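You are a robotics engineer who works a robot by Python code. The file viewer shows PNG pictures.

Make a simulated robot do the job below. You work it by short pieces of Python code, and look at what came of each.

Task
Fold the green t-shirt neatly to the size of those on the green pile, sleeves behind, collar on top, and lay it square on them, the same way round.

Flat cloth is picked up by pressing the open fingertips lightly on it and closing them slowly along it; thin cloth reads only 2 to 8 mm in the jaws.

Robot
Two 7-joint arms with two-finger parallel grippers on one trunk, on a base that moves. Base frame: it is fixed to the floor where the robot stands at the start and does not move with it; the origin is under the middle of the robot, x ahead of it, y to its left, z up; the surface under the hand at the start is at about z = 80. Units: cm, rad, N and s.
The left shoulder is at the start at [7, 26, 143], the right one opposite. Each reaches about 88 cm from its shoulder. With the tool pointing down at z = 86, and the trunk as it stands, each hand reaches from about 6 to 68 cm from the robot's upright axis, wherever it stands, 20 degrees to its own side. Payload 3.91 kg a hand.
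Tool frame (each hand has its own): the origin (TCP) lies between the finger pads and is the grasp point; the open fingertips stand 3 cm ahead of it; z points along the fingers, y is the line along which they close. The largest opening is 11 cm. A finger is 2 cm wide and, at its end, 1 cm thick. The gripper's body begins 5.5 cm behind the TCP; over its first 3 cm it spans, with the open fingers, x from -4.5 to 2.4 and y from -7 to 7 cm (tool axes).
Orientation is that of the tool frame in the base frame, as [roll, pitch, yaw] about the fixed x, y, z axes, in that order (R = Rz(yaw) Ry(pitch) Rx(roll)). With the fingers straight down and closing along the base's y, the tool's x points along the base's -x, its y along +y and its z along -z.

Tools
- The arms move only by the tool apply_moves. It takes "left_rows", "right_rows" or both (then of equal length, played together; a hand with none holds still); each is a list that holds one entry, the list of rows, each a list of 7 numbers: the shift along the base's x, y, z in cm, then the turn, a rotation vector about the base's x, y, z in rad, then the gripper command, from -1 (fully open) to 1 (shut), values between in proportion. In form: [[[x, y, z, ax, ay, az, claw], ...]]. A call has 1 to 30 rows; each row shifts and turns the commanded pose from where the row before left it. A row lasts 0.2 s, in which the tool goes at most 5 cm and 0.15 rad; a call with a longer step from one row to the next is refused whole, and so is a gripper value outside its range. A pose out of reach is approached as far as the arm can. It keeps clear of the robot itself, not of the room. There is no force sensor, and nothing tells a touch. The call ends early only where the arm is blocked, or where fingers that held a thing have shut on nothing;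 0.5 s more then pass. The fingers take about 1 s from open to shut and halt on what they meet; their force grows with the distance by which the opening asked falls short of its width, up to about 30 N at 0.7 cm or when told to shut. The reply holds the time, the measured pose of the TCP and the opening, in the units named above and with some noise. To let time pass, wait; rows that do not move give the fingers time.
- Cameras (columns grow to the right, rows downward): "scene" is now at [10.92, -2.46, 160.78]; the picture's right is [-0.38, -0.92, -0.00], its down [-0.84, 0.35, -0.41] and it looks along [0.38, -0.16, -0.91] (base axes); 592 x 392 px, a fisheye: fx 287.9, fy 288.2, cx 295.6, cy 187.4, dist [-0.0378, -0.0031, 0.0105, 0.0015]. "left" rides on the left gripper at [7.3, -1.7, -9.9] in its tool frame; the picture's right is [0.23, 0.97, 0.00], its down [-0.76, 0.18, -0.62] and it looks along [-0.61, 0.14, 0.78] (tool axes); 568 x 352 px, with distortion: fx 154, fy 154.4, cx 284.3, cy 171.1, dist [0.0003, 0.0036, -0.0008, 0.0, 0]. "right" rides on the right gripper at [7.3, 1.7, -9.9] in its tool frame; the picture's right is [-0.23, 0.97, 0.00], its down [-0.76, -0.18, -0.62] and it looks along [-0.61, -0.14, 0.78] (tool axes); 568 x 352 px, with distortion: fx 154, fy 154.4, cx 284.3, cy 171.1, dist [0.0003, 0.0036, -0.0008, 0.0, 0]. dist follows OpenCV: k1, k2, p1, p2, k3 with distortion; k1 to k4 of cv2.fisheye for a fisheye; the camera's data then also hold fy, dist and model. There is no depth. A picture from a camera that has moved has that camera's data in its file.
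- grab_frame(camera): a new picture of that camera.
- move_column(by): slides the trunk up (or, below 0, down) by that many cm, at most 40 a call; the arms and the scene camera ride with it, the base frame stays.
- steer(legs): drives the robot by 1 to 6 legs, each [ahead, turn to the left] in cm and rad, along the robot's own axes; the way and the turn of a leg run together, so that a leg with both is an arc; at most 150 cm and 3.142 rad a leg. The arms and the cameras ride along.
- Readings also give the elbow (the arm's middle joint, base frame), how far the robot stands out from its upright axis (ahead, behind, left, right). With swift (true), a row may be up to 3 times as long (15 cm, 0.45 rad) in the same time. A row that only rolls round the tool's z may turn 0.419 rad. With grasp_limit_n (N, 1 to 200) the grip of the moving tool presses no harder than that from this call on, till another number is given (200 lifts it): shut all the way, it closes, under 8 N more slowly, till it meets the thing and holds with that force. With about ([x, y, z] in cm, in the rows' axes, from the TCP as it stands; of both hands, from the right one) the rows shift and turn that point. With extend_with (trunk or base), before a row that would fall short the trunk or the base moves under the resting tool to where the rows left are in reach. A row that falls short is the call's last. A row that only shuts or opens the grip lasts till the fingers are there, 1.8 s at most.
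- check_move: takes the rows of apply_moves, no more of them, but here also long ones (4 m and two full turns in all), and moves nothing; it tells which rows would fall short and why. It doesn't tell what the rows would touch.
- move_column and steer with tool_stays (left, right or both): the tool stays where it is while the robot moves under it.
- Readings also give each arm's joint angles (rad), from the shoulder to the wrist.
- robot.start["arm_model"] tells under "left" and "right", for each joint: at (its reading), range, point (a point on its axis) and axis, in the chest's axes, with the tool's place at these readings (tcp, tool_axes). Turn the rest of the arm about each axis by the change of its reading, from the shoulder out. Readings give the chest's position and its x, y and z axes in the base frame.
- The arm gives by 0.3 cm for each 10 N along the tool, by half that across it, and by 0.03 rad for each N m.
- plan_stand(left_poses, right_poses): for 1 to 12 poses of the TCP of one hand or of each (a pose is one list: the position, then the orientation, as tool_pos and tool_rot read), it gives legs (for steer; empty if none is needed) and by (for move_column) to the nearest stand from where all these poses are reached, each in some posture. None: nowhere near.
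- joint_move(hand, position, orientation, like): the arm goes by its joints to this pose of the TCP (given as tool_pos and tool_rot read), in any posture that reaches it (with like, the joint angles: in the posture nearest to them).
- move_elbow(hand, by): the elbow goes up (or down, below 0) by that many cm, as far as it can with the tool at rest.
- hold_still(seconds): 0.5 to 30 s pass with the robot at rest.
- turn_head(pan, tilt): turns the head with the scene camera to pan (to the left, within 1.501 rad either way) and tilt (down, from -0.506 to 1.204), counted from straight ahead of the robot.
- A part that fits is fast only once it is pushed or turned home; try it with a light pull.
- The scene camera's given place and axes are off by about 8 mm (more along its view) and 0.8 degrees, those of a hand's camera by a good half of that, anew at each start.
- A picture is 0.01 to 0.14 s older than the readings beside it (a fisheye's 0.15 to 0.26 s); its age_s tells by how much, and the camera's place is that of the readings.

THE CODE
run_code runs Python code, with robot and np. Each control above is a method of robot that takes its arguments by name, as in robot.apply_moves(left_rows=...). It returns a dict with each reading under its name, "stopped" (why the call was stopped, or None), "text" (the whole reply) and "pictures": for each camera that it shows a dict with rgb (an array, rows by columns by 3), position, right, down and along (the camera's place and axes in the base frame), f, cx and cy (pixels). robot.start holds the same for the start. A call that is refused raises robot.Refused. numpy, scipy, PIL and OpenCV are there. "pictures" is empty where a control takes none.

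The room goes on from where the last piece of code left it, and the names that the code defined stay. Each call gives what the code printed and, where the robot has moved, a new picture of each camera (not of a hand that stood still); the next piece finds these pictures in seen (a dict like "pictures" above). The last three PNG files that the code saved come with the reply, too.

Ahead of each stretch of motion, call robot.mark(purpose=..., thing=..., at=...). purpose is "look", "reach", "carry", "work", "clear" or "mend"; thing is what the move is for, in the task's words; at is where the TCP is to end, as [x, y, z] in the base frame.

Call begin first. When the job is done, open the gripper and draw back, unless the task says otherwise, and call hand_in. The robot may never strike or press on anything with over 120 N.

Request:
begin()

```text
The code runs in /workdir/runs/start0.
time_s: 0.0
left_tool_pos: [60.6, 5.23, 106.17]
left_tool_rot: [3.14, 0.002, 3.14]
left_finger_gap: 11.0
left_joint angles: [0.7, -0.229, -0.34, 1.213, 0.138, -1.944, 0.274]
left_elbow: [32.8, 16.4, 116.9]
right_tool_pos: [54.13, -33.84, 109.35]
right_tool_rot: [3.142, 0.0, 3.142]
right_finger_gap: 11.0
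right_joint angles: [1.649, 0.707, -1.983, 1.611, -1.21, 0.045, 2.47]
right_elbow: [37.6, -48.4, 144.2]
trunk travel left (down, up): [-94.0, 0.0]
robot x, y, heading: [-0.2, -0.1, -0.001]
stands out: [65.0, 28.0, 33.0, 56.0]
chest position: [0.03, -0.02, 142.99]
chest axes: [[1.0, 0.0, -0.0002], [0.0, 1.0, 0.0002], [0.0002, -0.0002, 1.0]]
head pan, tilt: [-0.391, 1.152]
at 0 s; pictures: scene, right, left
```

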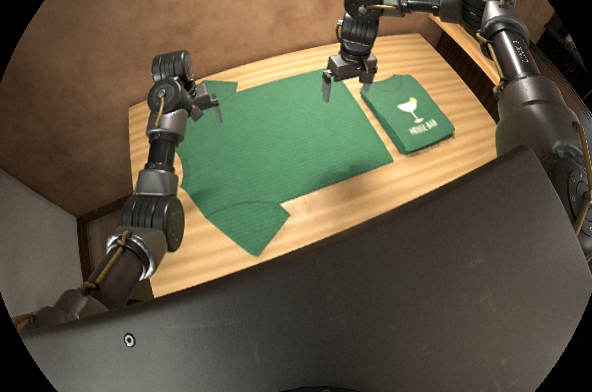

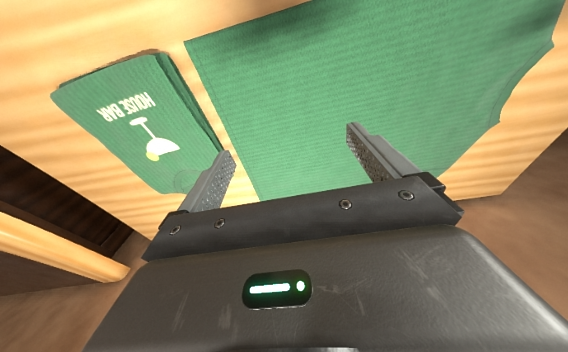

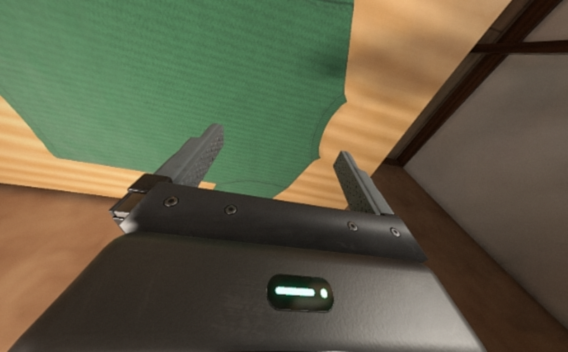

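```python
import cv2, numpy as np
from PIL import Image
print(robot.start.keys())
for k,v in robot.start['pictures'].items():
    print(k,{a:(b if a!='rgb' else b.shape) for a,b in v.items()})
print(robot.start['arm_model'])
print(robot.start['text'])
```

```text
dict_keys(['stopped', 'text', 'time_s', 'left_tool_pos', 'left_tool_rot', 'left_finger_gap', 'left_joint angles', 'left_elbow', 'right_tool_pos', 'right_tool_rot', 'right_finger_gap', 'right_joint angles', 'right_elbow', 'trunk travel left (down, up)', 'robot x, y, heading', 'stands out', 'chest position', 'chest axes', 'head pan, tilt', 'pictures', 'arm_model'])
scene {'position': array([ 10.92,  -2.46, 160.78]), 'right': array([-3.813e-01, -9.245e-01, -1.000e-04]), 'down': array([-0.8444,  0.3483, -0.407 ]), 'along': array([ 0.3763, -0.1551, -0.9134]), 'f': 287.9, 'cx': 295.6, 'cy': 187.4, 'fy': 288.2, 'dist': array([-0.0378, -0.0031,  0.0105,  0.0015]), 'model': 'fisheye', 'age_s': 0.176, 'rgb': (392, 592, 3)}
right {'position': array([ 46.85, -32.11, 119.21]), 'right': array([2.274e-01, 9.738e-01, 6.000e-04]), 'down': array([ 0.7608, -0.1781,  0.6239]), 'along': array([ 0.6077, -0.1414, -0.7815]), 'f': 154.0, 'cx': 284.3, 'cy': 171.1, 'fy': 154.4, 'dist': array([ 0.0003,  0.0036, -0.0008,  0.    ,  0.    ]), 'model': 'radial', 'age_s': 0.048, 'rgb': (352, 568, 3)}
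left {'position': array([ 53.26,   3.47, 115.99]), 'right': array([-2.247e-01,  9.744e-01,  8.000e-04]), 'down': array([0.7606, 0.1748, 0.6253]), 'along': array([ 0.6091,  0.1411, -0.7804]), 'f': 154.0, 'cx': 284.3, 'cy': 171.1, 'fy': 154.4, 'dist': array([ 0.0003,  0.0036, -0.0008,  0.    ,  0.    ]), 'model': 'radial', 'age_s': 0.025, 'rgb': (352, 568, 3)}
{'left': {'at': [0.69935, -0.22881, -0.34051, 1.213, 0.13701, -1.94377, 0.27454], 'range': [[-1.15192, 2.96706], [-0.40143, 2.56563], [-2.56563, 2.56563], [0.03491, 2.51327], [-1.46608, 1.46608], [-2.00713, 2.00713], [-3.00197, 3.00197]], 'point': [[6.97, 18.8, 0.01], [6.97, 26.04, 0.0], [14.09, 23.46, -8.45], [32.79, 16.44, -26.13], [53.59, 7.22, -20.62], [60.53, 5.25, -17.79], [60.54, 5.25, -23.29]], 'axis': [[0.0, -1.0, 0.0002], [0.7652, 0.0001, 0.6438], [-0.6271, 0.227, 0.7452], [-0.3932, -0.918, -0.0513], [-0.3518, 0.0987, 0.9308], [-0.2735, -0.9619, -0.0014], [-0.0015, -0.001, 1.0]], 'slides': [False, False, False, False, False, False, False], 'tcp': [60.56, 5.26, -36.79], 'tool_axes': [[-1.0, 0.0025, -0.0015], [0.0025, 1.0, 0.001], [0.0015, 0.001, -1.0]]}, 'right': {'at': [1.64969, 0.70721, -1.98182, 1.61094, -1.20899, 0.04608, 2.47051], 'range': [[-1.15192, 2.96706], [-0.40143, 2.56563], [-2.56563, 2.56563], [0.03491, 2.51327], [-1.46608, 1.46608], [-2.00713, 2.00713], [-3.00197, 3.00197]], 'point': [[6.97, -18.75, 0.01], [6.97, -25.99, 0.01], [15.57, -33.37, 0.7], [37.59, -48.42, 1.2], [53.81, -33.58, -6.86], [54.09, -33.8, -14.61], [54.09, -33.8, -20.11]], 'axis': [[0.0, -1.0, 0.0002], [0.079, -0.0002, -0.9969], [0.7578, -0.6497, 0.0602], [0.1864, 0.3039, 0.9343], [0.7822, -0.6213, 0.0461], [0.6219, 0.7831, 0.0001], [0.0001, 0.0, -1.0]], 'slides': [False, False, False, False, False, False, False], 'tcp': [54.09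, -33.8, -33.61], 'tool_axes': [[-1.0, 0.0001, -0.0001], [0.0001, 1.0, 0.0], [0.0001, 0.0, -1.0]]}}
time_s: 0.0
left_tool_pos: [60.6, 5.23, 106.17]
left_tool_rot: [3.14, 0.002, 3.14]
left_finger_gap: 11.0
left_joint angles: [0.7, -0.229, -0.34, 1.213, 0.138, -1.944, 0.274]
left_elbow: [32.8, 16.4, 116.9]
right_tool_pos: [54.13, -33.84, 109.35]
right_tool_rot: [3.142, 0.0, 3.142]
right_finger_gap: 11.0
right_joint angles: [1.649, 0.707, -1.983, 1.611, -1.21, 0.045, 2.47]
right_elbow: [37.6, -48.4, 144.2]
trunk travel left (down, up): [-94.0, 0.0]
robot x, y, heading: [-0.2, -0.1, -0.001]
stands out: [65.0, 28.0, 33.0, 56.0]
chest position: [0.03, -0.02, 142.99]
chest axes: [[1.0, 0.0, -0.0002], [0.0, 1.0, 0.0002], [0.0002, -0.0002, 1.0]]
head pan, tilt: [-0.391, 1.152]
at 0 s; pictures: none, as the robot has not moved
```

```python
def proj(p,P):
    P=np.asarray(P,float); sh=P.shape[:-1]; P=P.reshape(-1,3)-p['position']
    X=P@p['right'];Y=P@p['down'];Z=P@p['along']
    d=p['dist']
    if p['model']=='fisheye':
        r=np.hypot(X,Y)+1e-9; th=np.arctan2(r,Z)
        td=th*(1+d[0]*th**2+d[1]*th**4+d[2]*th**6+d[3]*th**8)
        x=X/r*td;y=Y/r*td
        bad=th>1.4
    else:
        bad=Z<0.05
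        Z=np.where(bad,1,Z)
        a=X/Z;b=Y/Z;r2=a*a+b*b
        k=1+d[0]*r2+d[1]*r2*r2+d[4]*r2**3
        x=a*k+2*d[2]*a*b+d[3]*(r2+2*a*a); y=b*k+d[2]*(r2+2*b*b)+2*d[3]*a*b
    u=p['f']*x+p['cx'];v=p['fy']*y+p['cy']
    u[bad]=-1e3;v[bad]=-1e3
    return np.stack([u,v],-1).reshape(sh+(2,))
def ray(p,uv):
    K=np.array([[p['f'],0,p['cx']],[0,p['fy'],p['cy']],[0,0,1]])
    a=np.array(uv,float).reshape(-1,1,2)
    if p['model']=='fisheye': n=cv2.fisheye.undistortPoints(a,K,np.array(p['dist'],float))
    else: n=cv2.undistortPoints(a,K,np.array(p['dist'],float))
    n=n.reshape(-1,2)
    D=n[:,:1]*p['right']+n[:,1:]*p['down']+p['along']
    return D/np.linalg.norm(D,axis=1,keepdims=True)
def onz(p,uv,z=80):
    D=ray(p,uv); t=(z-p['position'][2])/D[:,2]
    return np.squeeze(p['position']+D*t[:,None])
def tri(*obs):
    A=np.zeros((3,3));b=np.zeros(3);L=[]
    for p,uv in obs:
        d=ray(p,uv)[0];M=np.eye(3)-np.outer(d,d);A+=M;b+=M@p['position'];L.append((M,p['position']))
    X=np.linalg.solve(A,b)
    return X.round(2),[round(float(np.linalg.norm(M@(X-o))),2) for M,o in L]
def ortho(p,z=80,xr=(10,100),yr=(-80,50),s=9,name=None,grid=10):
    xs=np.arange(xr[1],xr[0],-1/s);ys=np.arange(yr[1],yr[0],-1/s)
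    Yg,Xg=np.meshgrid(ys,xs)
    uv=proj(p,np.stack([Xg,Yg,np.full_like(Xg,z)],-1)).astype(np.float32)
    im=cv2.remap(np.ascontiguousarray(p['rgb']),uv[...,0],uv[...,1],cv2.INTER_CUBIC)
    if grid:
        ov=im.copy()
        for x in range(int(np.ceil(xr[0]/grid)*grid),int(xr[1])+1,grid):
            r=int(round((xr[1]-x)*s));cv2.line(ov,(0,r),(im.shape[1],r),(255,255,255),1)
        for y in range(int(np.ceil(yr[0]/grid)*grid),int(yr[1])+1,grid):
            c=int(round((yr[1]-y)*s));cv2.line(ov,(c,0),(c,im.shape[0]),(255,255,255),1)
        im=cv2.addWeighted(im,0.75,ov,0.25,0)
        for x in range(int(np.ceil(xr[0]/grid)*grid),int(xr[1])+1,grid):
            r=int(round((xr[1]-x)*s));cv2.putText(im,str(x),(2,r-2),0,0.45,(255,255,0),1)
        for y in range(int(np.ceil(yr[0]/grid)*grid),int(yr[1])+1,grid):
            c=int(round((yr[1]-y)*s));cv2.putText(im,str(y),(c+2,12),0,0.45,(255,255,0),1)
    if name: Image.fromarray(im).save(name)
    return im
def zoom(p,box=None,k=3,name='z.png'):
    im=p['rgb']
    if box: im=im[box[1]:box[3],box[0]:box[2]]
    im=cv2.resize(np.ascontiguousarray(im),None,fx=k,fy=k,interpolation=cv2.INTER_CUBIC)
    Image.fromarray(im).save(name)
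def grab(cam,n=1):
    ps=[robot.grab_frame(camera=cam)['pictures'][cam] for _ in range(n)]
    p=dict(ps[-1]); p['rgb']=np.mean([q['rgb'].astype(float) for q in ps],0).round().astype(np.uint8)
    return p
S0=grab('scene',5);L0=grab('left',3);R0=grab('right',3)
ortho(S0,name='o.png');zoom(S0,(100,10,520,310),3,'z.png');ortho(R0,name='or.png');
```

```text
at 0 s; pictures: o.png, z.png, or.png
```

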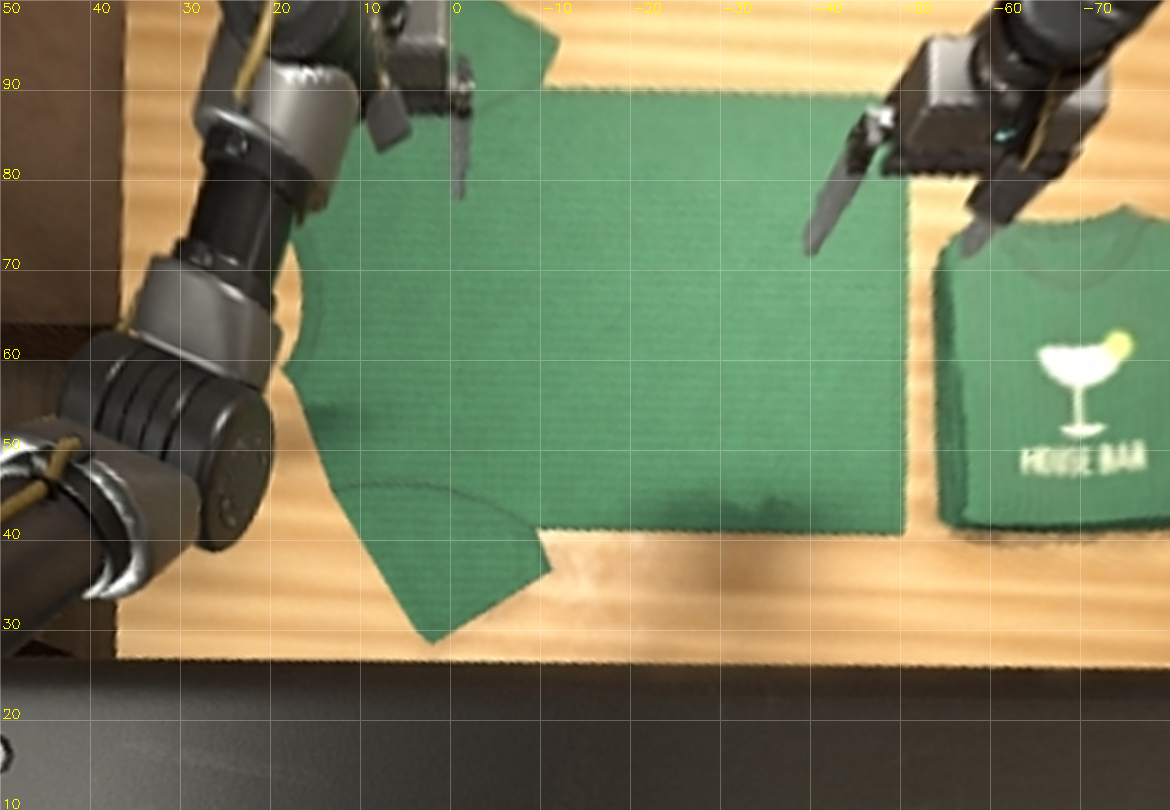

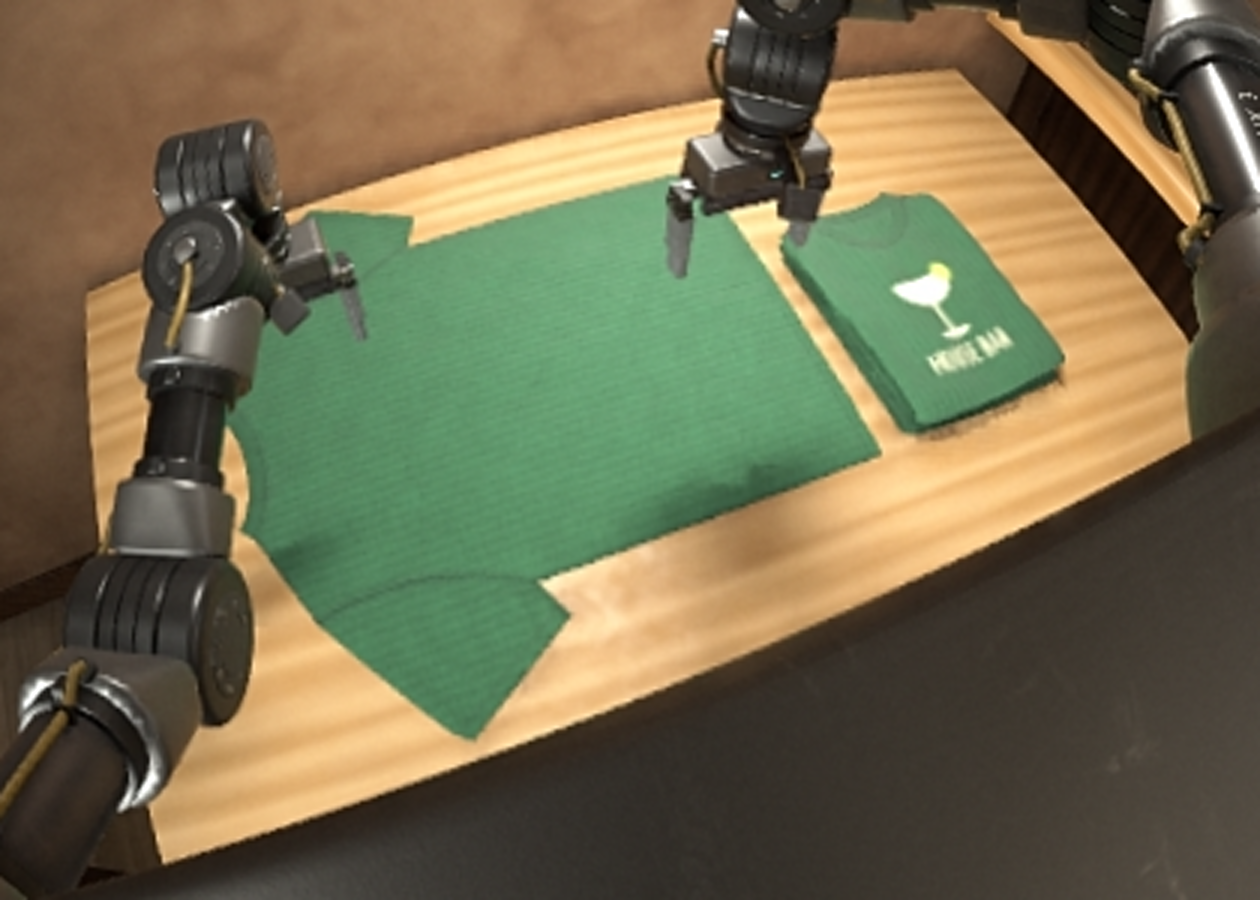

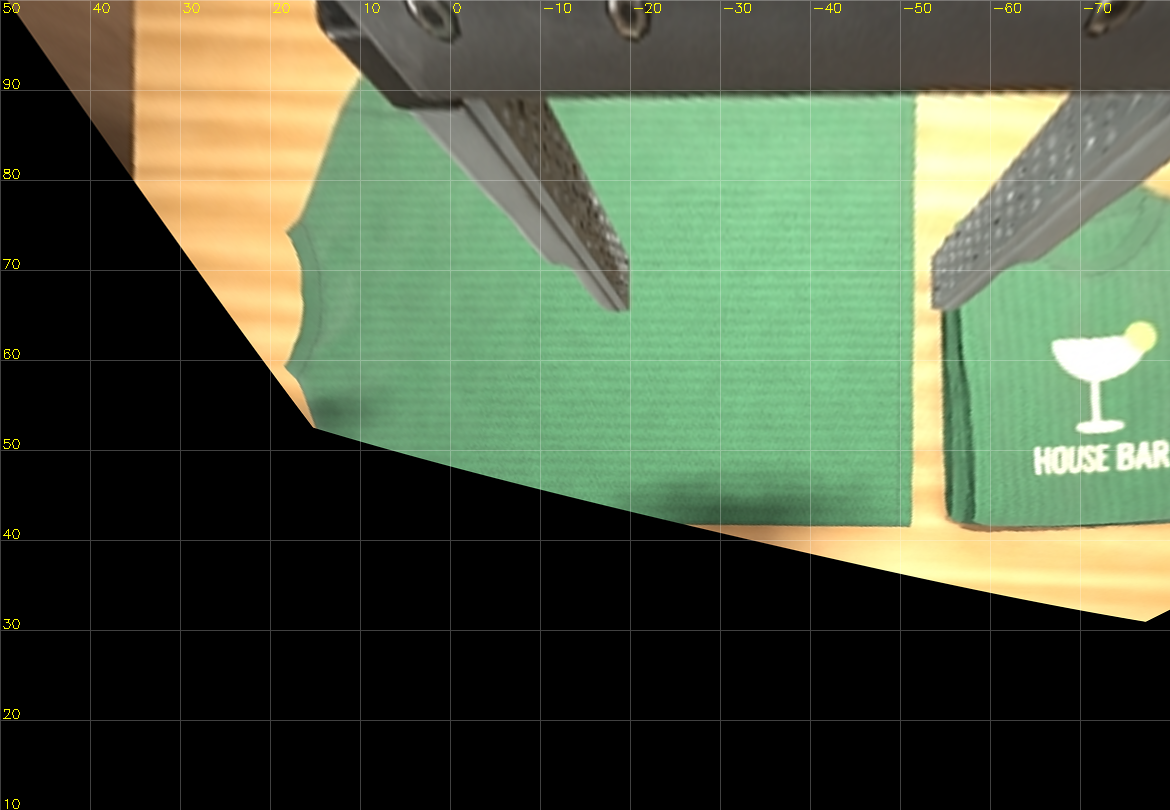

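```python
ortho(S0,xr=(15,120),yr=(-115,45),s=8,name='o.png');ortho(L0,xr=(15,120),yr=(-70,50),s=8,name='ol.png');zoom(R0,(30,20,290,230),5,'z.png')
```

```text
at 0 s; pictures: o.png, ol.png, z.png
```

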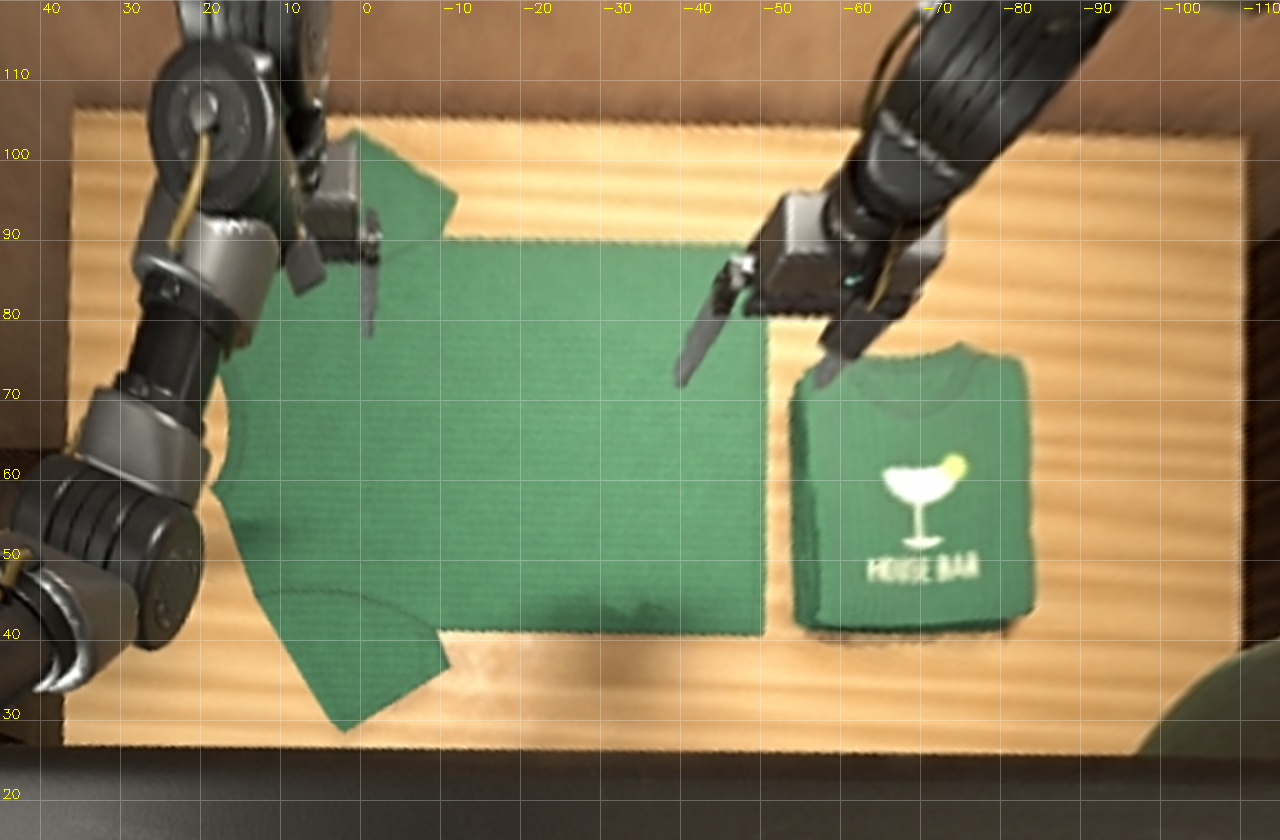

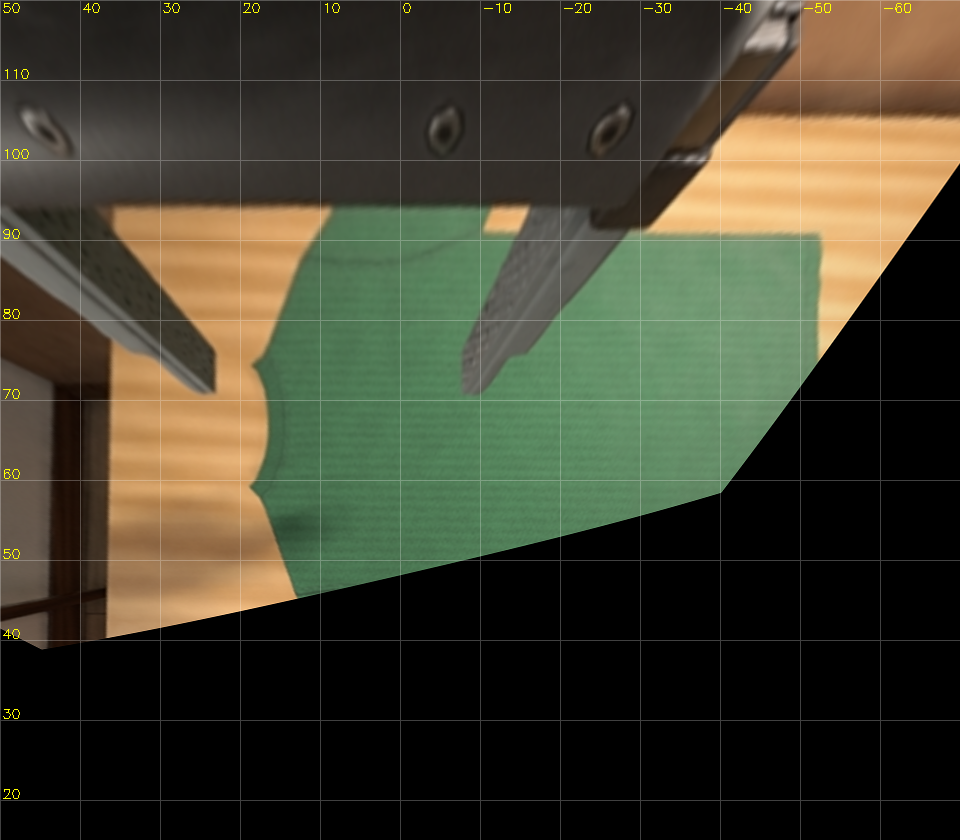

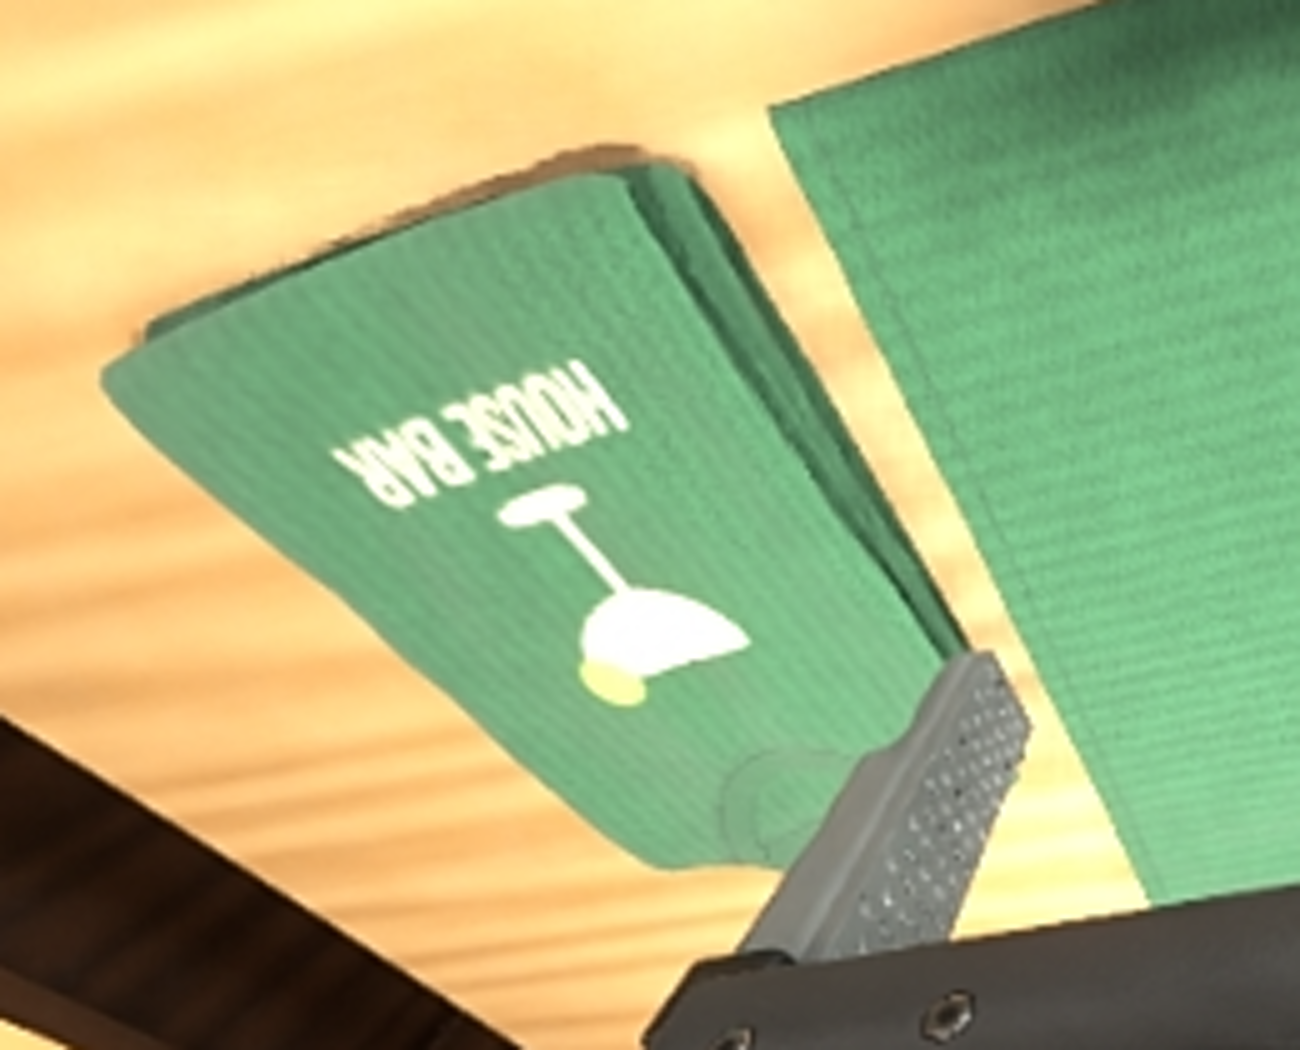

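```python
from scipy.spatial.transform import Rotation as Rot
DOWN=Rot.from_euler('xyz',[np.pi,0,np.pi])
def ori(yaw=0,tilt=0,tdir=0):
    # yaw about vertical of the down pose, then lean the fingers by tilt toward azimuth tdir (deg)
    a=np.radians(tdir); ax=np.array([np.sin(a),-np.cos(a),0])
    return Rot.from_rotvec(ax*np.radians(tilt))*Rot.from_euler('z',yaw,degrees=True)*DOWN
print(ori(0,45,0).as_matrix().round(2))
def pose(p,R): return [float(v) for v in p]+[float(v) for v in R.as_euler('xyz')]
for xl,xr_,t in [(100,88,45),(100,88,30),(95,86,45),(90,80,45),(90,80,20),(85,75,0),(100,88,0),(110,98,45)]:
    try:
        r=robot.plan_stand(left_poses=[pose([xl,0,83],ori(0,t))],right_poses=[pose([xr_,-48,83],ori(0,t))])
        print(xl,xr_,t,r['text'])
    except Exception as e: print(xl,e)
zoom(S0,(350,60,470,170),10,'z.png')
```

```text
[[-0.71 -0.    0.71]
 [ 0.    1.    0.  ]
 [-0.71  0.   -0.71]]
100 88 45 legs: [[0.0, -0.244], [30.92, 0.0], [0.0, 0.244]]
by: -30.0
100 88 30 legs: [[0.0, -0.644], [37.5, 0.0], [0.0, 0.644]]
by: -30.0
95 86 45 legs: [[0.0, -0.244], [30.92, 0.0], [0.0, 0.244]]
by: -20.0
90 80 45 legs: [[0.0, -0.588], [27.04, 0.0], [0.0, 0.588]]
by: -20.0
90 80 20 legs: [[0.0, -0.244], [30.92, 0.0], [0.0, 0.244]]
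by: -20.0
85 75 0 legs: [[0.0, -0.464], [33.54, 0.0], [0.0, 0.464]]
by: -20.0
100 88 0 legs: [[0.0, -0.644], [37.5, 0.0], [0.0, 0.644]]
by: -40.0
110 98 45 legs: [[0.0, -0.644], [37.5, 0.0], [0.0, 0.644]]
by: -40.0
at 0 s; pictures: scene, z.png
```

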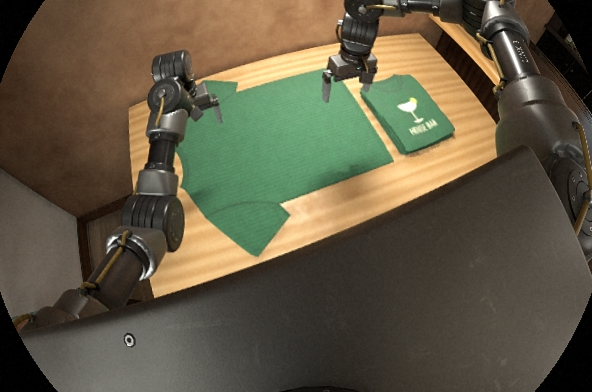

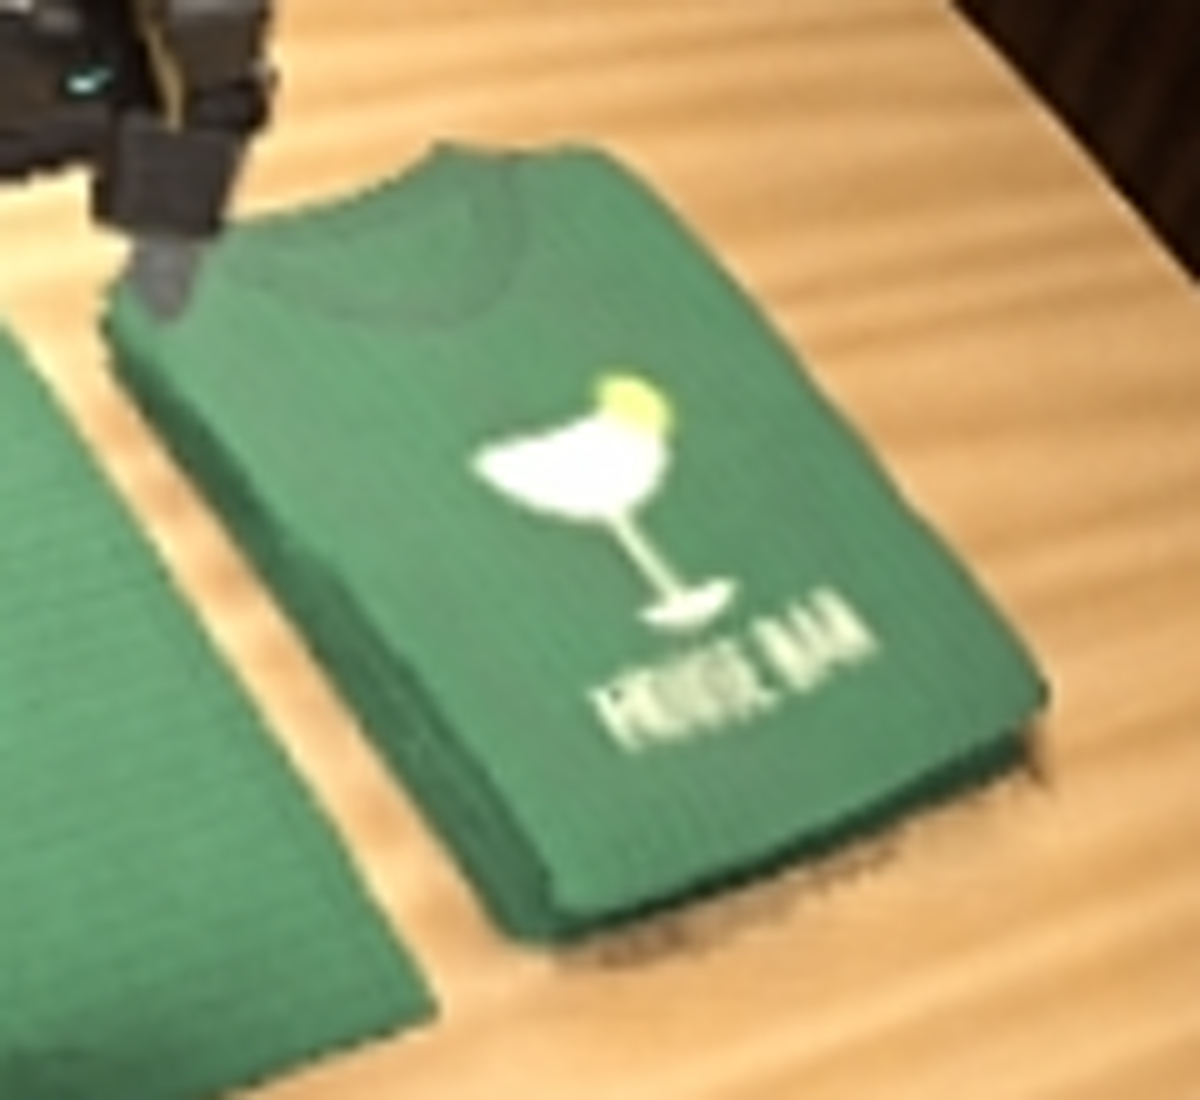

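```python
def stand_of(r):
    if r.get('legs') is None: return None
    x=y=h=0
    for a,t in r['legs']:
        if abs(t)<1e-6: x+=a*np.cos(h);y+=a*np.sin(h)
        else:
            x+=a/t*(np.sin(h+t)-np.sin(h)); y+=-a/t*(np.cos(h+t)-np.cos(h)); h+=t
    return round(x,1),round(y,1),round(h,2),r['by']
for P in [(100,0,83),(105,0,83),(110,0,83),(120,0,83),(130,0,83),(150,0,100),(100,0,130),(115,0,130),(60,10,60),(60,10,40),(100,80,83),(130,80,83)]:
    try:
        r=robot.plan_stand(left_poses=[pose(P,ori(0,0))])
        print(P,stand_of(r),r['text'][:100].replace('\n',' '))
    except Exception as e: print(P,e)
```

```text
(100, 0, 83) (np.float64(22.5), np.float64(-15.0), -0.52, -40.0) legs: [[0.0, -0.588], [27.04, 0.0], [0.0, 0.065]] by: -40.0
(105, 0, 83) (np.float64(67.5), np.float64(45.0), -1.05, -30.0) legs: [[0.0, 0.588], [81.12, 0.0], [0.0, -1.635]] by: -30.0
(110, 0, 83) (np.float64(67.5), np.float64(37.6), -1.57, 0.0) legs: [[0.0, 0.508], [77.22, 0.0], [0.0, -2.079]] by: 0.0
(120, 0, 83) (np.float64(67.5), np.float64(37.6), -1.57, -10.0) legs: [[0.0, 0.508], [77.22, 0.0], [0.0, -2.079]] by: -10.0
(130, 0, 83) (np.float64(67.5), np.float64(37.6), -1.57, -20.0) legs: [[0.0, 0.508], [77.22, 0.0], [0.0, -2.079]] by: -20.0
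(150, 0, 100) (np.float64(67.5), np.float64(37.6), -1.57, -20.0) legs: [[0.0, 0.508], [77.22, 0.0], [0.0, -2.079]] by: -20.0
(100, 0, 130) (np.float64(22.5), np.float64(-15.0), -0.52, 0.0) legs: [[0.0, -0.588], [27.04, 0.0], [0.0, 0.065]] by: 0.0
(115, 0, 130) (np.float64(67.5), np.float64(45.0), -1.05, 0.0) legs: [[0.0, 0.588], [81.12, 0.0], [0.0, -1.635]] by: 0.0
(60, 10, 60) (np.float64(15.0), np.float64(0.0), 0, -30.0) legs: [[15.0, 0.0]] by: -30.0
(60, 10, 40) (np.float64(0.0), np.float64(0.0), -0.26, -60.0) legs: [[0.0, -0.262]] by: -60.0
(100, 80, 83) (np.float64(67.5), np.float64(52.5), 0.0, 0.0) legs: [[0.0, 0.661], [85.51, 0.0], [0.0, -0.661]] by: 0.0
(130, 80, 83) (np.float64(75.0), np.float64(52.5), 0.0, -20.0) legs: [[0.0, 0.611], [91.55, 0.0], [0.0, -0.611]] by: -20.0
at 0 s; pictures: scene
```

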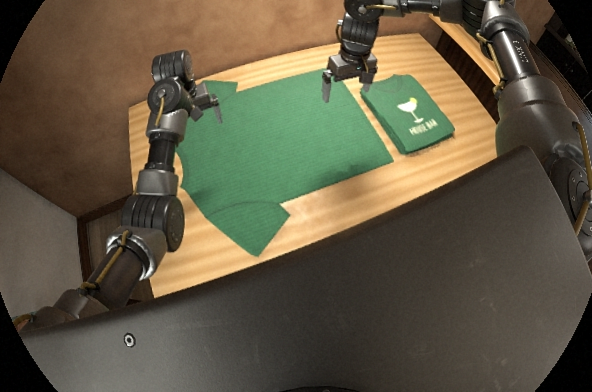

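```python
def zp(box,k,u,v): return (box[0]+(u+0.5)/k-0.5, box[1]+(v+0.5)/k-0.5)
def op(p,u,v,xr,yr,s,z=80): return tuple(proj(p,[xr[1]-v/s,yr[1]-u/s,z]))
bS=(350,60);bR=(30,20)
oS=lambda u,v:op(S0,u,v,(15,120),(-115,45),8); oL=lambda u,v:op(L0,u,v,(15,120),(-70,50),8); oR=lambda u,v:op(R0,u,v,(10,100),(-80,50),9)
obs={
 'hem_near':{'S':zp(bS,10,440,1015),'R':zp(bR,5,768,106)},
 'neck_near':{'S':oS(212,488),'L':oL(249,487),'R':oR(284,367)},
 'neck_far':{'L':oL(251,366),'R':oR(285,232)},
 'pit_far':{'S':oS(443,237),'L':oL(484,231)},
 'sh_near':{'S':oS(255,596),'L':oL(297,596)},
 'lime':{'S':zp(bS,10,633,408),'R':zp(bR,5,612,680)},
 'foot':{'S':zp(bS,10,688,603),'R':zp(bR,5,542,506)},
 'glassL':{'S':zp(bS,10,470,463),'R':zp(bR,5,751,642)},
 'pileNR':{'S':zp(bS,10,1048,695),'R':zp(bR,5,100,374)},
}
C={'S':S0,'L':L0,'R':R0}
for k,o in obs.items(): print(k,tri(*[(C[c],uv) for c,uv in o.items()]))
from scipy.optimize import least_squares
def adj(p,v):
    q=dict(p);R=Rot.from_rotvec(v[3:6]).as_matrix()
    q['position']=p['position']+v[:3]
    for a in('right','down','along'): q[a]=R@p[a]
    return q
names=list(obs);flat=names[:5]
def res(x):
    cams={c:adj(C[c],x[6*i:6*i+6]) for i,c in enumerate('SLR')}
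    r=[]
    for i,c in enumerate('SLR'):
        s=1 if c=='S' else 0.55
        r+=list(x[6*i:6*i+3]/(0.55*s))+list(x[6*i+3:6*i+6]/(np.radians(0.5)*s))
    zt=x[18]; r.append((zt-80.2)/0.6)
    for j,n in enumerate(names):
        P=x[19+3*j:22+3*j]
        if n in flat: r.append((P[2]-zt)/0.05)
        for c,uv in obs[n].items(): r+=list((proj(cams[c],P)-uv)/0.5)
    return np.array(r)
x0=np.r_[np.zeros(18),80,np.concatenate([tri(*[(C[c],uv) for c,uv in obs[n].items()])[0] for n in names])]
sol=least_squares(res,x0);x=sol.x
print(sol.cost,x[:18].reshape(3,6).round(3),x[18])
for j,n in enumerate(names): print(n,x[19+3*j:22+3*j].round(1))
S0a,L0a,R0a=[adj(C[c],x[6*i:6*i+6]) for i,c in enumerate('SLR')]
zt=x[19+3*6+2]
a=ortho(S0a,z=zt,xr=(32,82),yr=(-88,-46),s=15,grid=5);b=ortho(R0a,z=zt,xr=(32,82),yr=(-88,-46),s=15,grid=5)
Image.fromarray(np.hstack([a,b])).save('o.png')
ortho(S0a,z=x[18],xr=(20,110),yr=(-90,40),s=10,name='o2.png');
```

```text
hem_near (array([ 41.29, -51.69,  78.1 ]), [0.18, 0.18])
neck_near (array([59.2 , 18.73, 79.8 ]), [0.18, 0.21, 0.1])
neck_far (array([74.45, 18.77, 79.66]), [0.01, 0.01])
pit_far (array([ 90.29, -10.3 ,  80.44]), [0.25, 0.25])
sh_near (array([45.49, 13.01, 79.96]), [0.12, 0.12])
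lime (array([ 60.99, -73.12,  82.14]), [0.83, 0.83])
foot (array([ 52.22, -69.99,  81.23]), [0.67, 0.67])
glassL (array([ 61.87, -66.35,  79.6 ]), [0.66, 0.66])
pileNR (array([ 43.22, -82.54,  82.13]), [0.69, 0.69])
4.854262537569432 [[ 0.021  0.088  0.137 -0.007 -0.004  0.007]
 [ 0.068 -0.042 -0.09  -0.002 -0.001  0.   ]
 [-0.075  0.015  0.009  0.005  0.002 -0.001]] 80.35776632495705
hem_near [ 41.4 -50.6  80.4]
neck_near [59.1 18.5 80.4]
neck_far [74.1 18.3 80.4]
pit_far [ 90.9 -10.4  80.4]
sh_near [45.7 12.7 80.4]
lime [ 60.6 -71.8  83.8]
foot [ 52.  -68.4  83.3]
glassL [ 60.7 -63.9  82.9]
pileNR [ 43.4 -81.4  83.4]
at 0 s; pictures: o.png, o2.png
```

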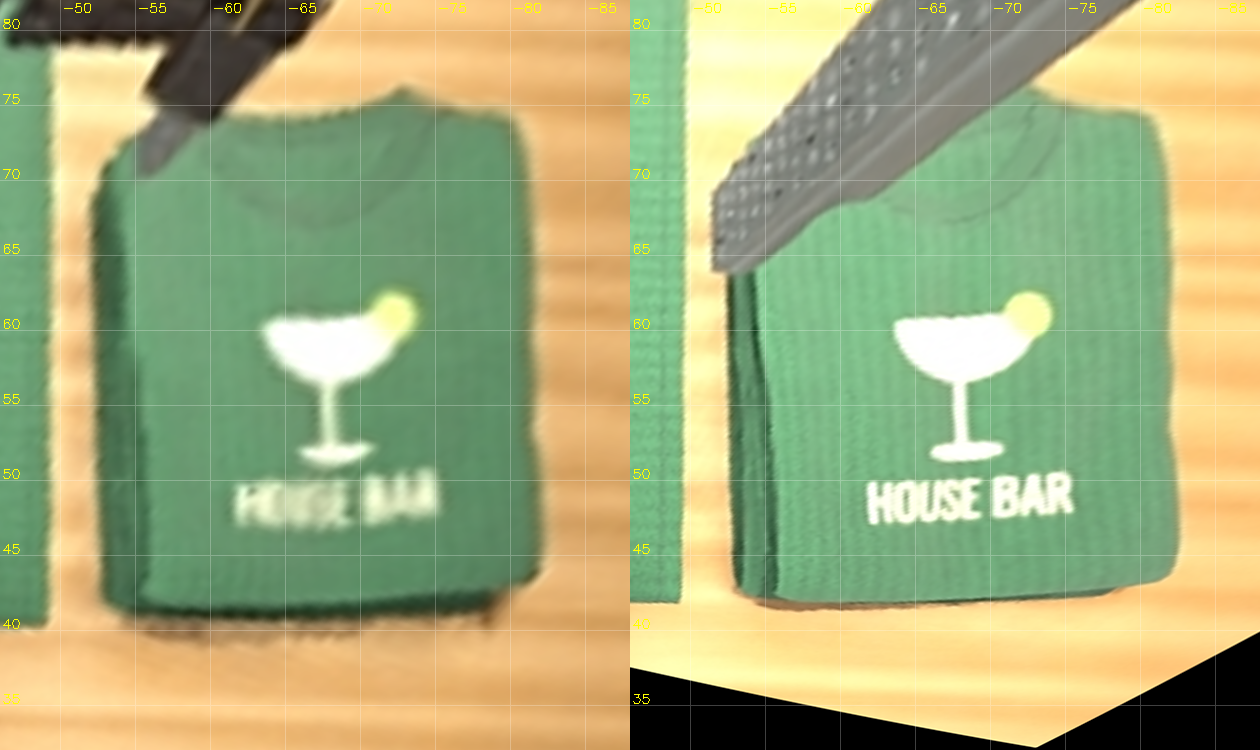

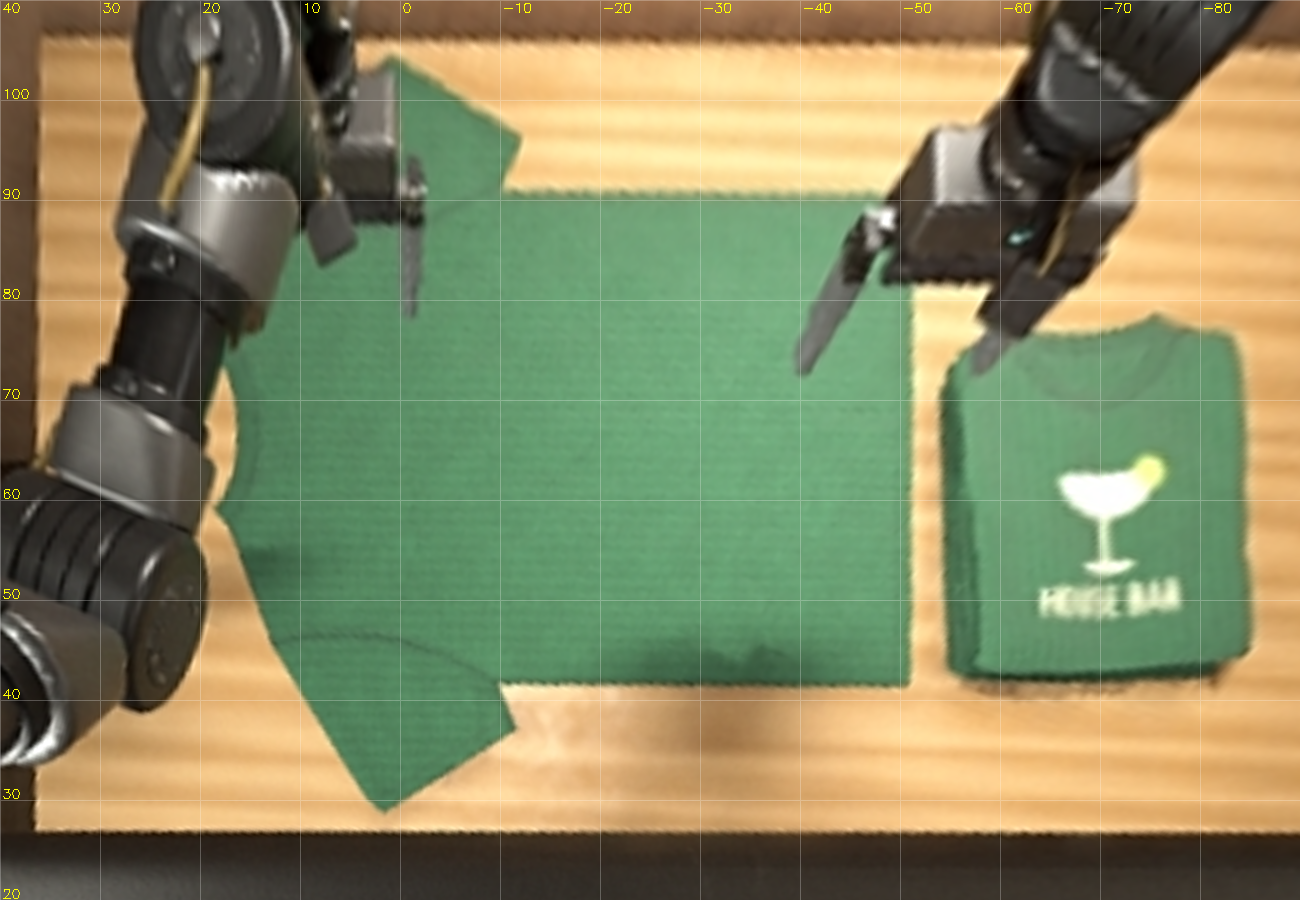

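```python
AM=robot.start['arm_model']
def rod(a,t):
    K=np.array([[0,-a[2],a[1]],[a[2],0,-a[0]],[-a[1],a[0],0]]);return np.eye(3)+np.sin(t)*K+(1-np.cos(t))*K@K
AMn={h:{k:np.array(v,float) for k,v in AM[h].items()} for h in AM}
def fk(h,q):
    m=AMn[h];R=np.eye(3);t=np.zeros(3);pts=[];axs=[]
    for i in range(7):
        a=m['axis'][i]/np.linalg.norm(m['axis'][i]);p=m['point'][i]
        pts.append(R@p+t);axs.append(R@a)
        Ri=rod(a,q[i]-m['at'][i]); t=t+R@(p-Ri@p);R=R@Ri
    return R@m['tcp']+t,R@m['tool_axes'].T,np.array(pts),np.array(axs)
def ik(h,P,Rm,q0,it=60):
    q=np.array(q0,float);lo,hi=AMn[h]['range'].T
    for _ in range(it):
        p,R,pts,axs=fk(h,q)
        e=np.r_[P-p,30*Rot.from_matrix(Rm@R.T).as_rotvec()]
        if np.linalg.norm(e)<0.05:break
        J=np.vstack([np.cross(axs,p-pts).T,30*axs.T])
        dq=J.T@np.linalg.solve(J@J.T+4*np.eye(6),e)
        blk=((q<=lo+0.031)&(dq<0))|((q>=hi-0.031)&(dq>0))
        if blk.any():
            J[:,blk]=0;dq=J.T@np.linalg.solve(J@J.T+4*np.eye(6),e)
        dq*=min(1,0.4/np.abs(dq).max());q=np.clip(q+dq,lo+0.03,hi-0.03)
    return q,np.linalg.norm(e)
def tochest(st,P,R):
    Rz=Rot.from_euler('z',st[2],degrees=True)
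    return Rz.inv().apply(np.array(P,float)-[st[0],st[1],143+st[3]]),(Rz.inv()*R).as_matrix()
def toworld(st,P): return Rot.from_euler('z',st[2],degrees=True).apply(P)+[st[0],st[1],143+st[3]]
rng=np.random.default_rng(0)
def sols(h,st,P,R,n=25):
    Pc,Rc=tochest(st,P,R);lo,hi=AMn[h]['range'].T;out=[]
    for i in range(n):
        q,e=ik(h,Pc,Rc,lo+(hi-lo)*rng.uniform(0.15,0.85,7))
        if e<0.1: out.append(q)
    return out
def show(h,st,P,R,n=25):
    s=sols(h,st,P,R,n);print(h,st,P,len(s))
    s.sort(key=lambda q:fk(h,q)[2][3][2])
    for q in s[::max(1,len(s)//4)]: print('   ',q.round(2),toworld(st,fk(h,q)[2][3]).round(0))
print('wall foot',onz(S0a,[(100,215),(120,208),(82,221)],0))
for P in [(85,0,40),(88,0,55),(88,0,65),(90,0,75)]:
    r=robot.plan_stand(left_poses=[pose(P,ori(0,0))],right_poses=[pose(np.add(P,[0,-50,0]),ori(0,0))]);print(P,stand_of(r))
st=(8,-22,0,-15)
for yw in (90,-90):
    show('left',st,(33,1,83),ori(yw));show('left',st,(72,1,85),ori(yw));show('right',st,(43,-48,83),ori(yw))
zoom(S0,(0,150,200,330),5,'z.png')
```

```text
wall foot [[110.19700361 106.49953831   0.        ]
 [109.02675248  87.68480208   0.        ]
 [111.71525891 125.18500768   0.        ]]
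(85, 0, 40) (np.float64(15.0), np.float64(-22.5), 0.0, -80.0)
(88, 0, 55) (np.float64(30.0), np.float64(-22.5), 0.0, -40.0)
(88, 0, 65) (np.float64(30.0), np.float64(-15.0), 0.0, -40.0)
(90, 0, 75) (np.float64(30.0), np.float64(-15.0), 0.0, -40.0)
left (8, -22, 0, -15) (33, 1, 83) 9
    [ 0.52  0.71 -1.79  2.41  1.44 -1.94  1.89] [ 30.  26. 101.]
    [ 0.52  0.71 -1.79  2.41  1.44 -1.94  1.89] [ 30.  26. 101.]
    [ 1.13  0.54 -1.99  2.41 -1.42 -0.73 -1.25] [ 45.  21. 112.]
    [ 1.13  0.54 -1.99  2.41 -1.42 -0.73 -1.25] [ 45.  21. 112.]
    [ 1.45  0.31 -2.54  2.39 -0.84 -0.77 -1.31] [ 51.  14. 121.]
left (8, -22, 0, -15) (72, 1, 85) 18
    [ 0.68 -0.03 -0.06  1.1   0.06 -1.78  1.58] [ 41.   3. 101.]
    [ 0.74 -0.04  0.18  0.99 -0.79 -1.78  2.24] [ 43.   3. 102.]
    [ 0.96  0.11 -0.13  0.59 -1.42 -1.4   2.97] [ 48.   8. 109.]
    [ 1.23 -0.32  1.32  0.63  1.38 -0.29 -0.24] [ 50.  -5. 116.]
    [ 1.57  0.15 -2.5   1.01 -0.72  0.44 -2.08] [ 53.   8. 125.]
right (8, -22, 0, -15) (43, -48, 83) 6
    [ 1.05  0.74 -1.61  2.13 -1.44 -0.53  1.36] [ 41. -71. 113.]
    [ 1.08  0.73 -1.66  2.13 -1.4  -0.53  1.37] [ 42. -71. 114.]
    [ 1.09  0.73 -1.66  2.13 -1.4  -0.53  1.37] [ 42. -71. 114.]
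    [ 1.11  0.73 -1.7   2.13 -1.37 -0.52  1.37] [ 42. -71. 114.]
    [ 1.12  0.73 -1.72  2.13 -1.36 -0.52  1.37] [ 42. -71. 115.]
    [ 1.41  0.64 -2.18  2.15 -1.01 -0.47  1.41] [ 46. -68. 121.]
left (8, -22, 0, -15) (33, 1, 83) 10
    [ 0.06  0.66 -1.12  2.4   0.96 -1.98 -1.29] [18. 25. 96.]
    [ 0.42  0.72 -1.65  2.4   1.34 -1.95 -1.26] [ 27.  27. 100.]
    [ 1.14  0.54 -2.    2.41 -1.41 -0.73  1.89] [ 45.  21. 113.]
    [ 1.14  0.54 -2.01  2.4  -1.4  -0.73  1.89] [ 45.  21. 113.]
    [ 1.16  0.53 -2.03  2.4  -1.38 -0.73  1.89] [ 46.  21. 113.]
left (8, -22, 0, -15) (72, 1, 85) 19
    [ 0.68 -0.04  0.01  1.1  -0.15 -1.78 -1.4 ] [ 41.   3. 101.]
    [ 0.91 -0.16 -0.07  0.64  1.37 -1.53 -2.77] [ 46.  -2. 108.]
    [ 1.24  0.22 -1.36  0.64 -1.38 -0.29  0.35] [ 51.   9. 116.]
    [ 1.38 -0.33  1.88  0.8   1.18  0.12  2.62] [ 51.  -5. 120.]
    [ 1.57 -0.25  2.51  1.01  0.71  0.45  2.18] [ 52.  -4. 126.]
right (8, -22, 0, -15) (43, -48, 83) 6
    [ 1.05  0.74 -1.61  2.13 -1.43 -0.53 -1.78] [ 41. -71. 113.]
    [ 1.07  0.73 -1.64  2.13 -1.41 -0.53 -1.77] [ 41. -71. 113.]
    [ 1.08  0.73 -1.65  2.13 -1.41 -0.53 -1.77] [ 41. -71. 114.]
    [ 1.16  0.73 -1.78  2.14 -1.32 -0.51 -1.76] [ 43. -71. 115.]
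    [ 1.56  0.52 -2.46  2.16 -0.77 -0.45 -1.69] [ 49. -65. 125.]
    [ 1.57  0.51 -2.48  2.16 -0.75 -0.45 -1.69] [ 49. -65. 126.]
at 0 s; pictures: scene, z.png
```

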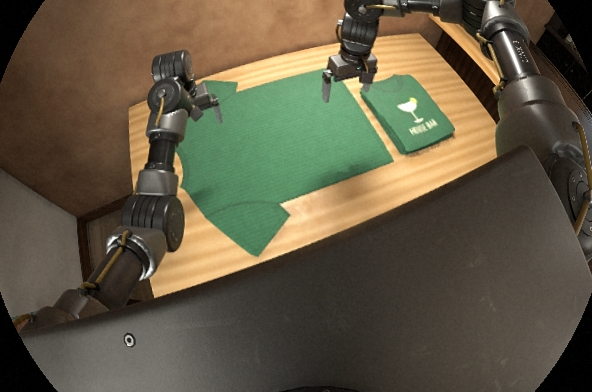

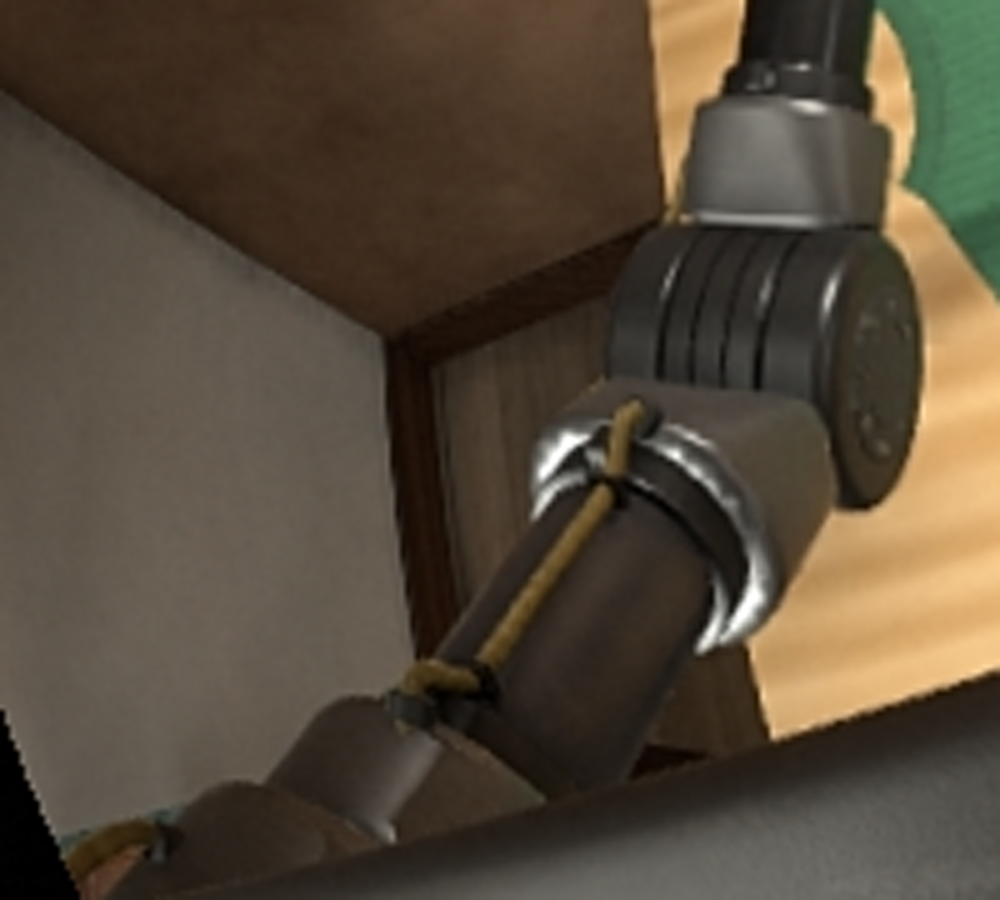

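```python
robot.mark(purpose="look",thing="free floor beside the table, before stepping to the green t-shirt",at=[54.1,-33.8,109.4])
r=robot.turn_head(pan=-1.35,tilt=0.75)
S1=grab('scene',3)
zoom(S1,None,2,'z.png')
print(r['text'])
```

```text
time_s: 1.6
left_tool_pos: [60.6, 5.23, 106.17]
left_tool_rot: [3.14, 0.002, 3.14]
left_finger_gap: 11.0
left_joint angles: [0.7, -0.229, -0.34, 1.213, 0.138, -1.944, 0.274]
left_elbow: [32.8, 16.4, 116.9]
right_tool_pos: [54.14, -33.84, 109.34]
right_tool_rot: [3.142, 0.0, 3.142]
right_finger_gap: 11.0
right_joint angles: [1.649, 0.707, -1.983, 1.611, -1.21, 0.045, 2.47]
right_elbow: [37.6, -48.4, 144.2]
trunk travel left (down, up): [-94.0, 0.0]
robot x, y, heading: [-0.2, -0.1, -0.001]
stands out: [65.0, 28.0, 33.0, 56.0]
chest position: [0.03, -0.03, 142.99]
chest axes: [[1.0, 0.0, -0.0002], [0.0, 1.0, 0.0002], [0.0002, -0.0002, 1.0]]
head pan, tilt: [-1.349, 0.752]
at 2 s; pictures: scene, z.png
```

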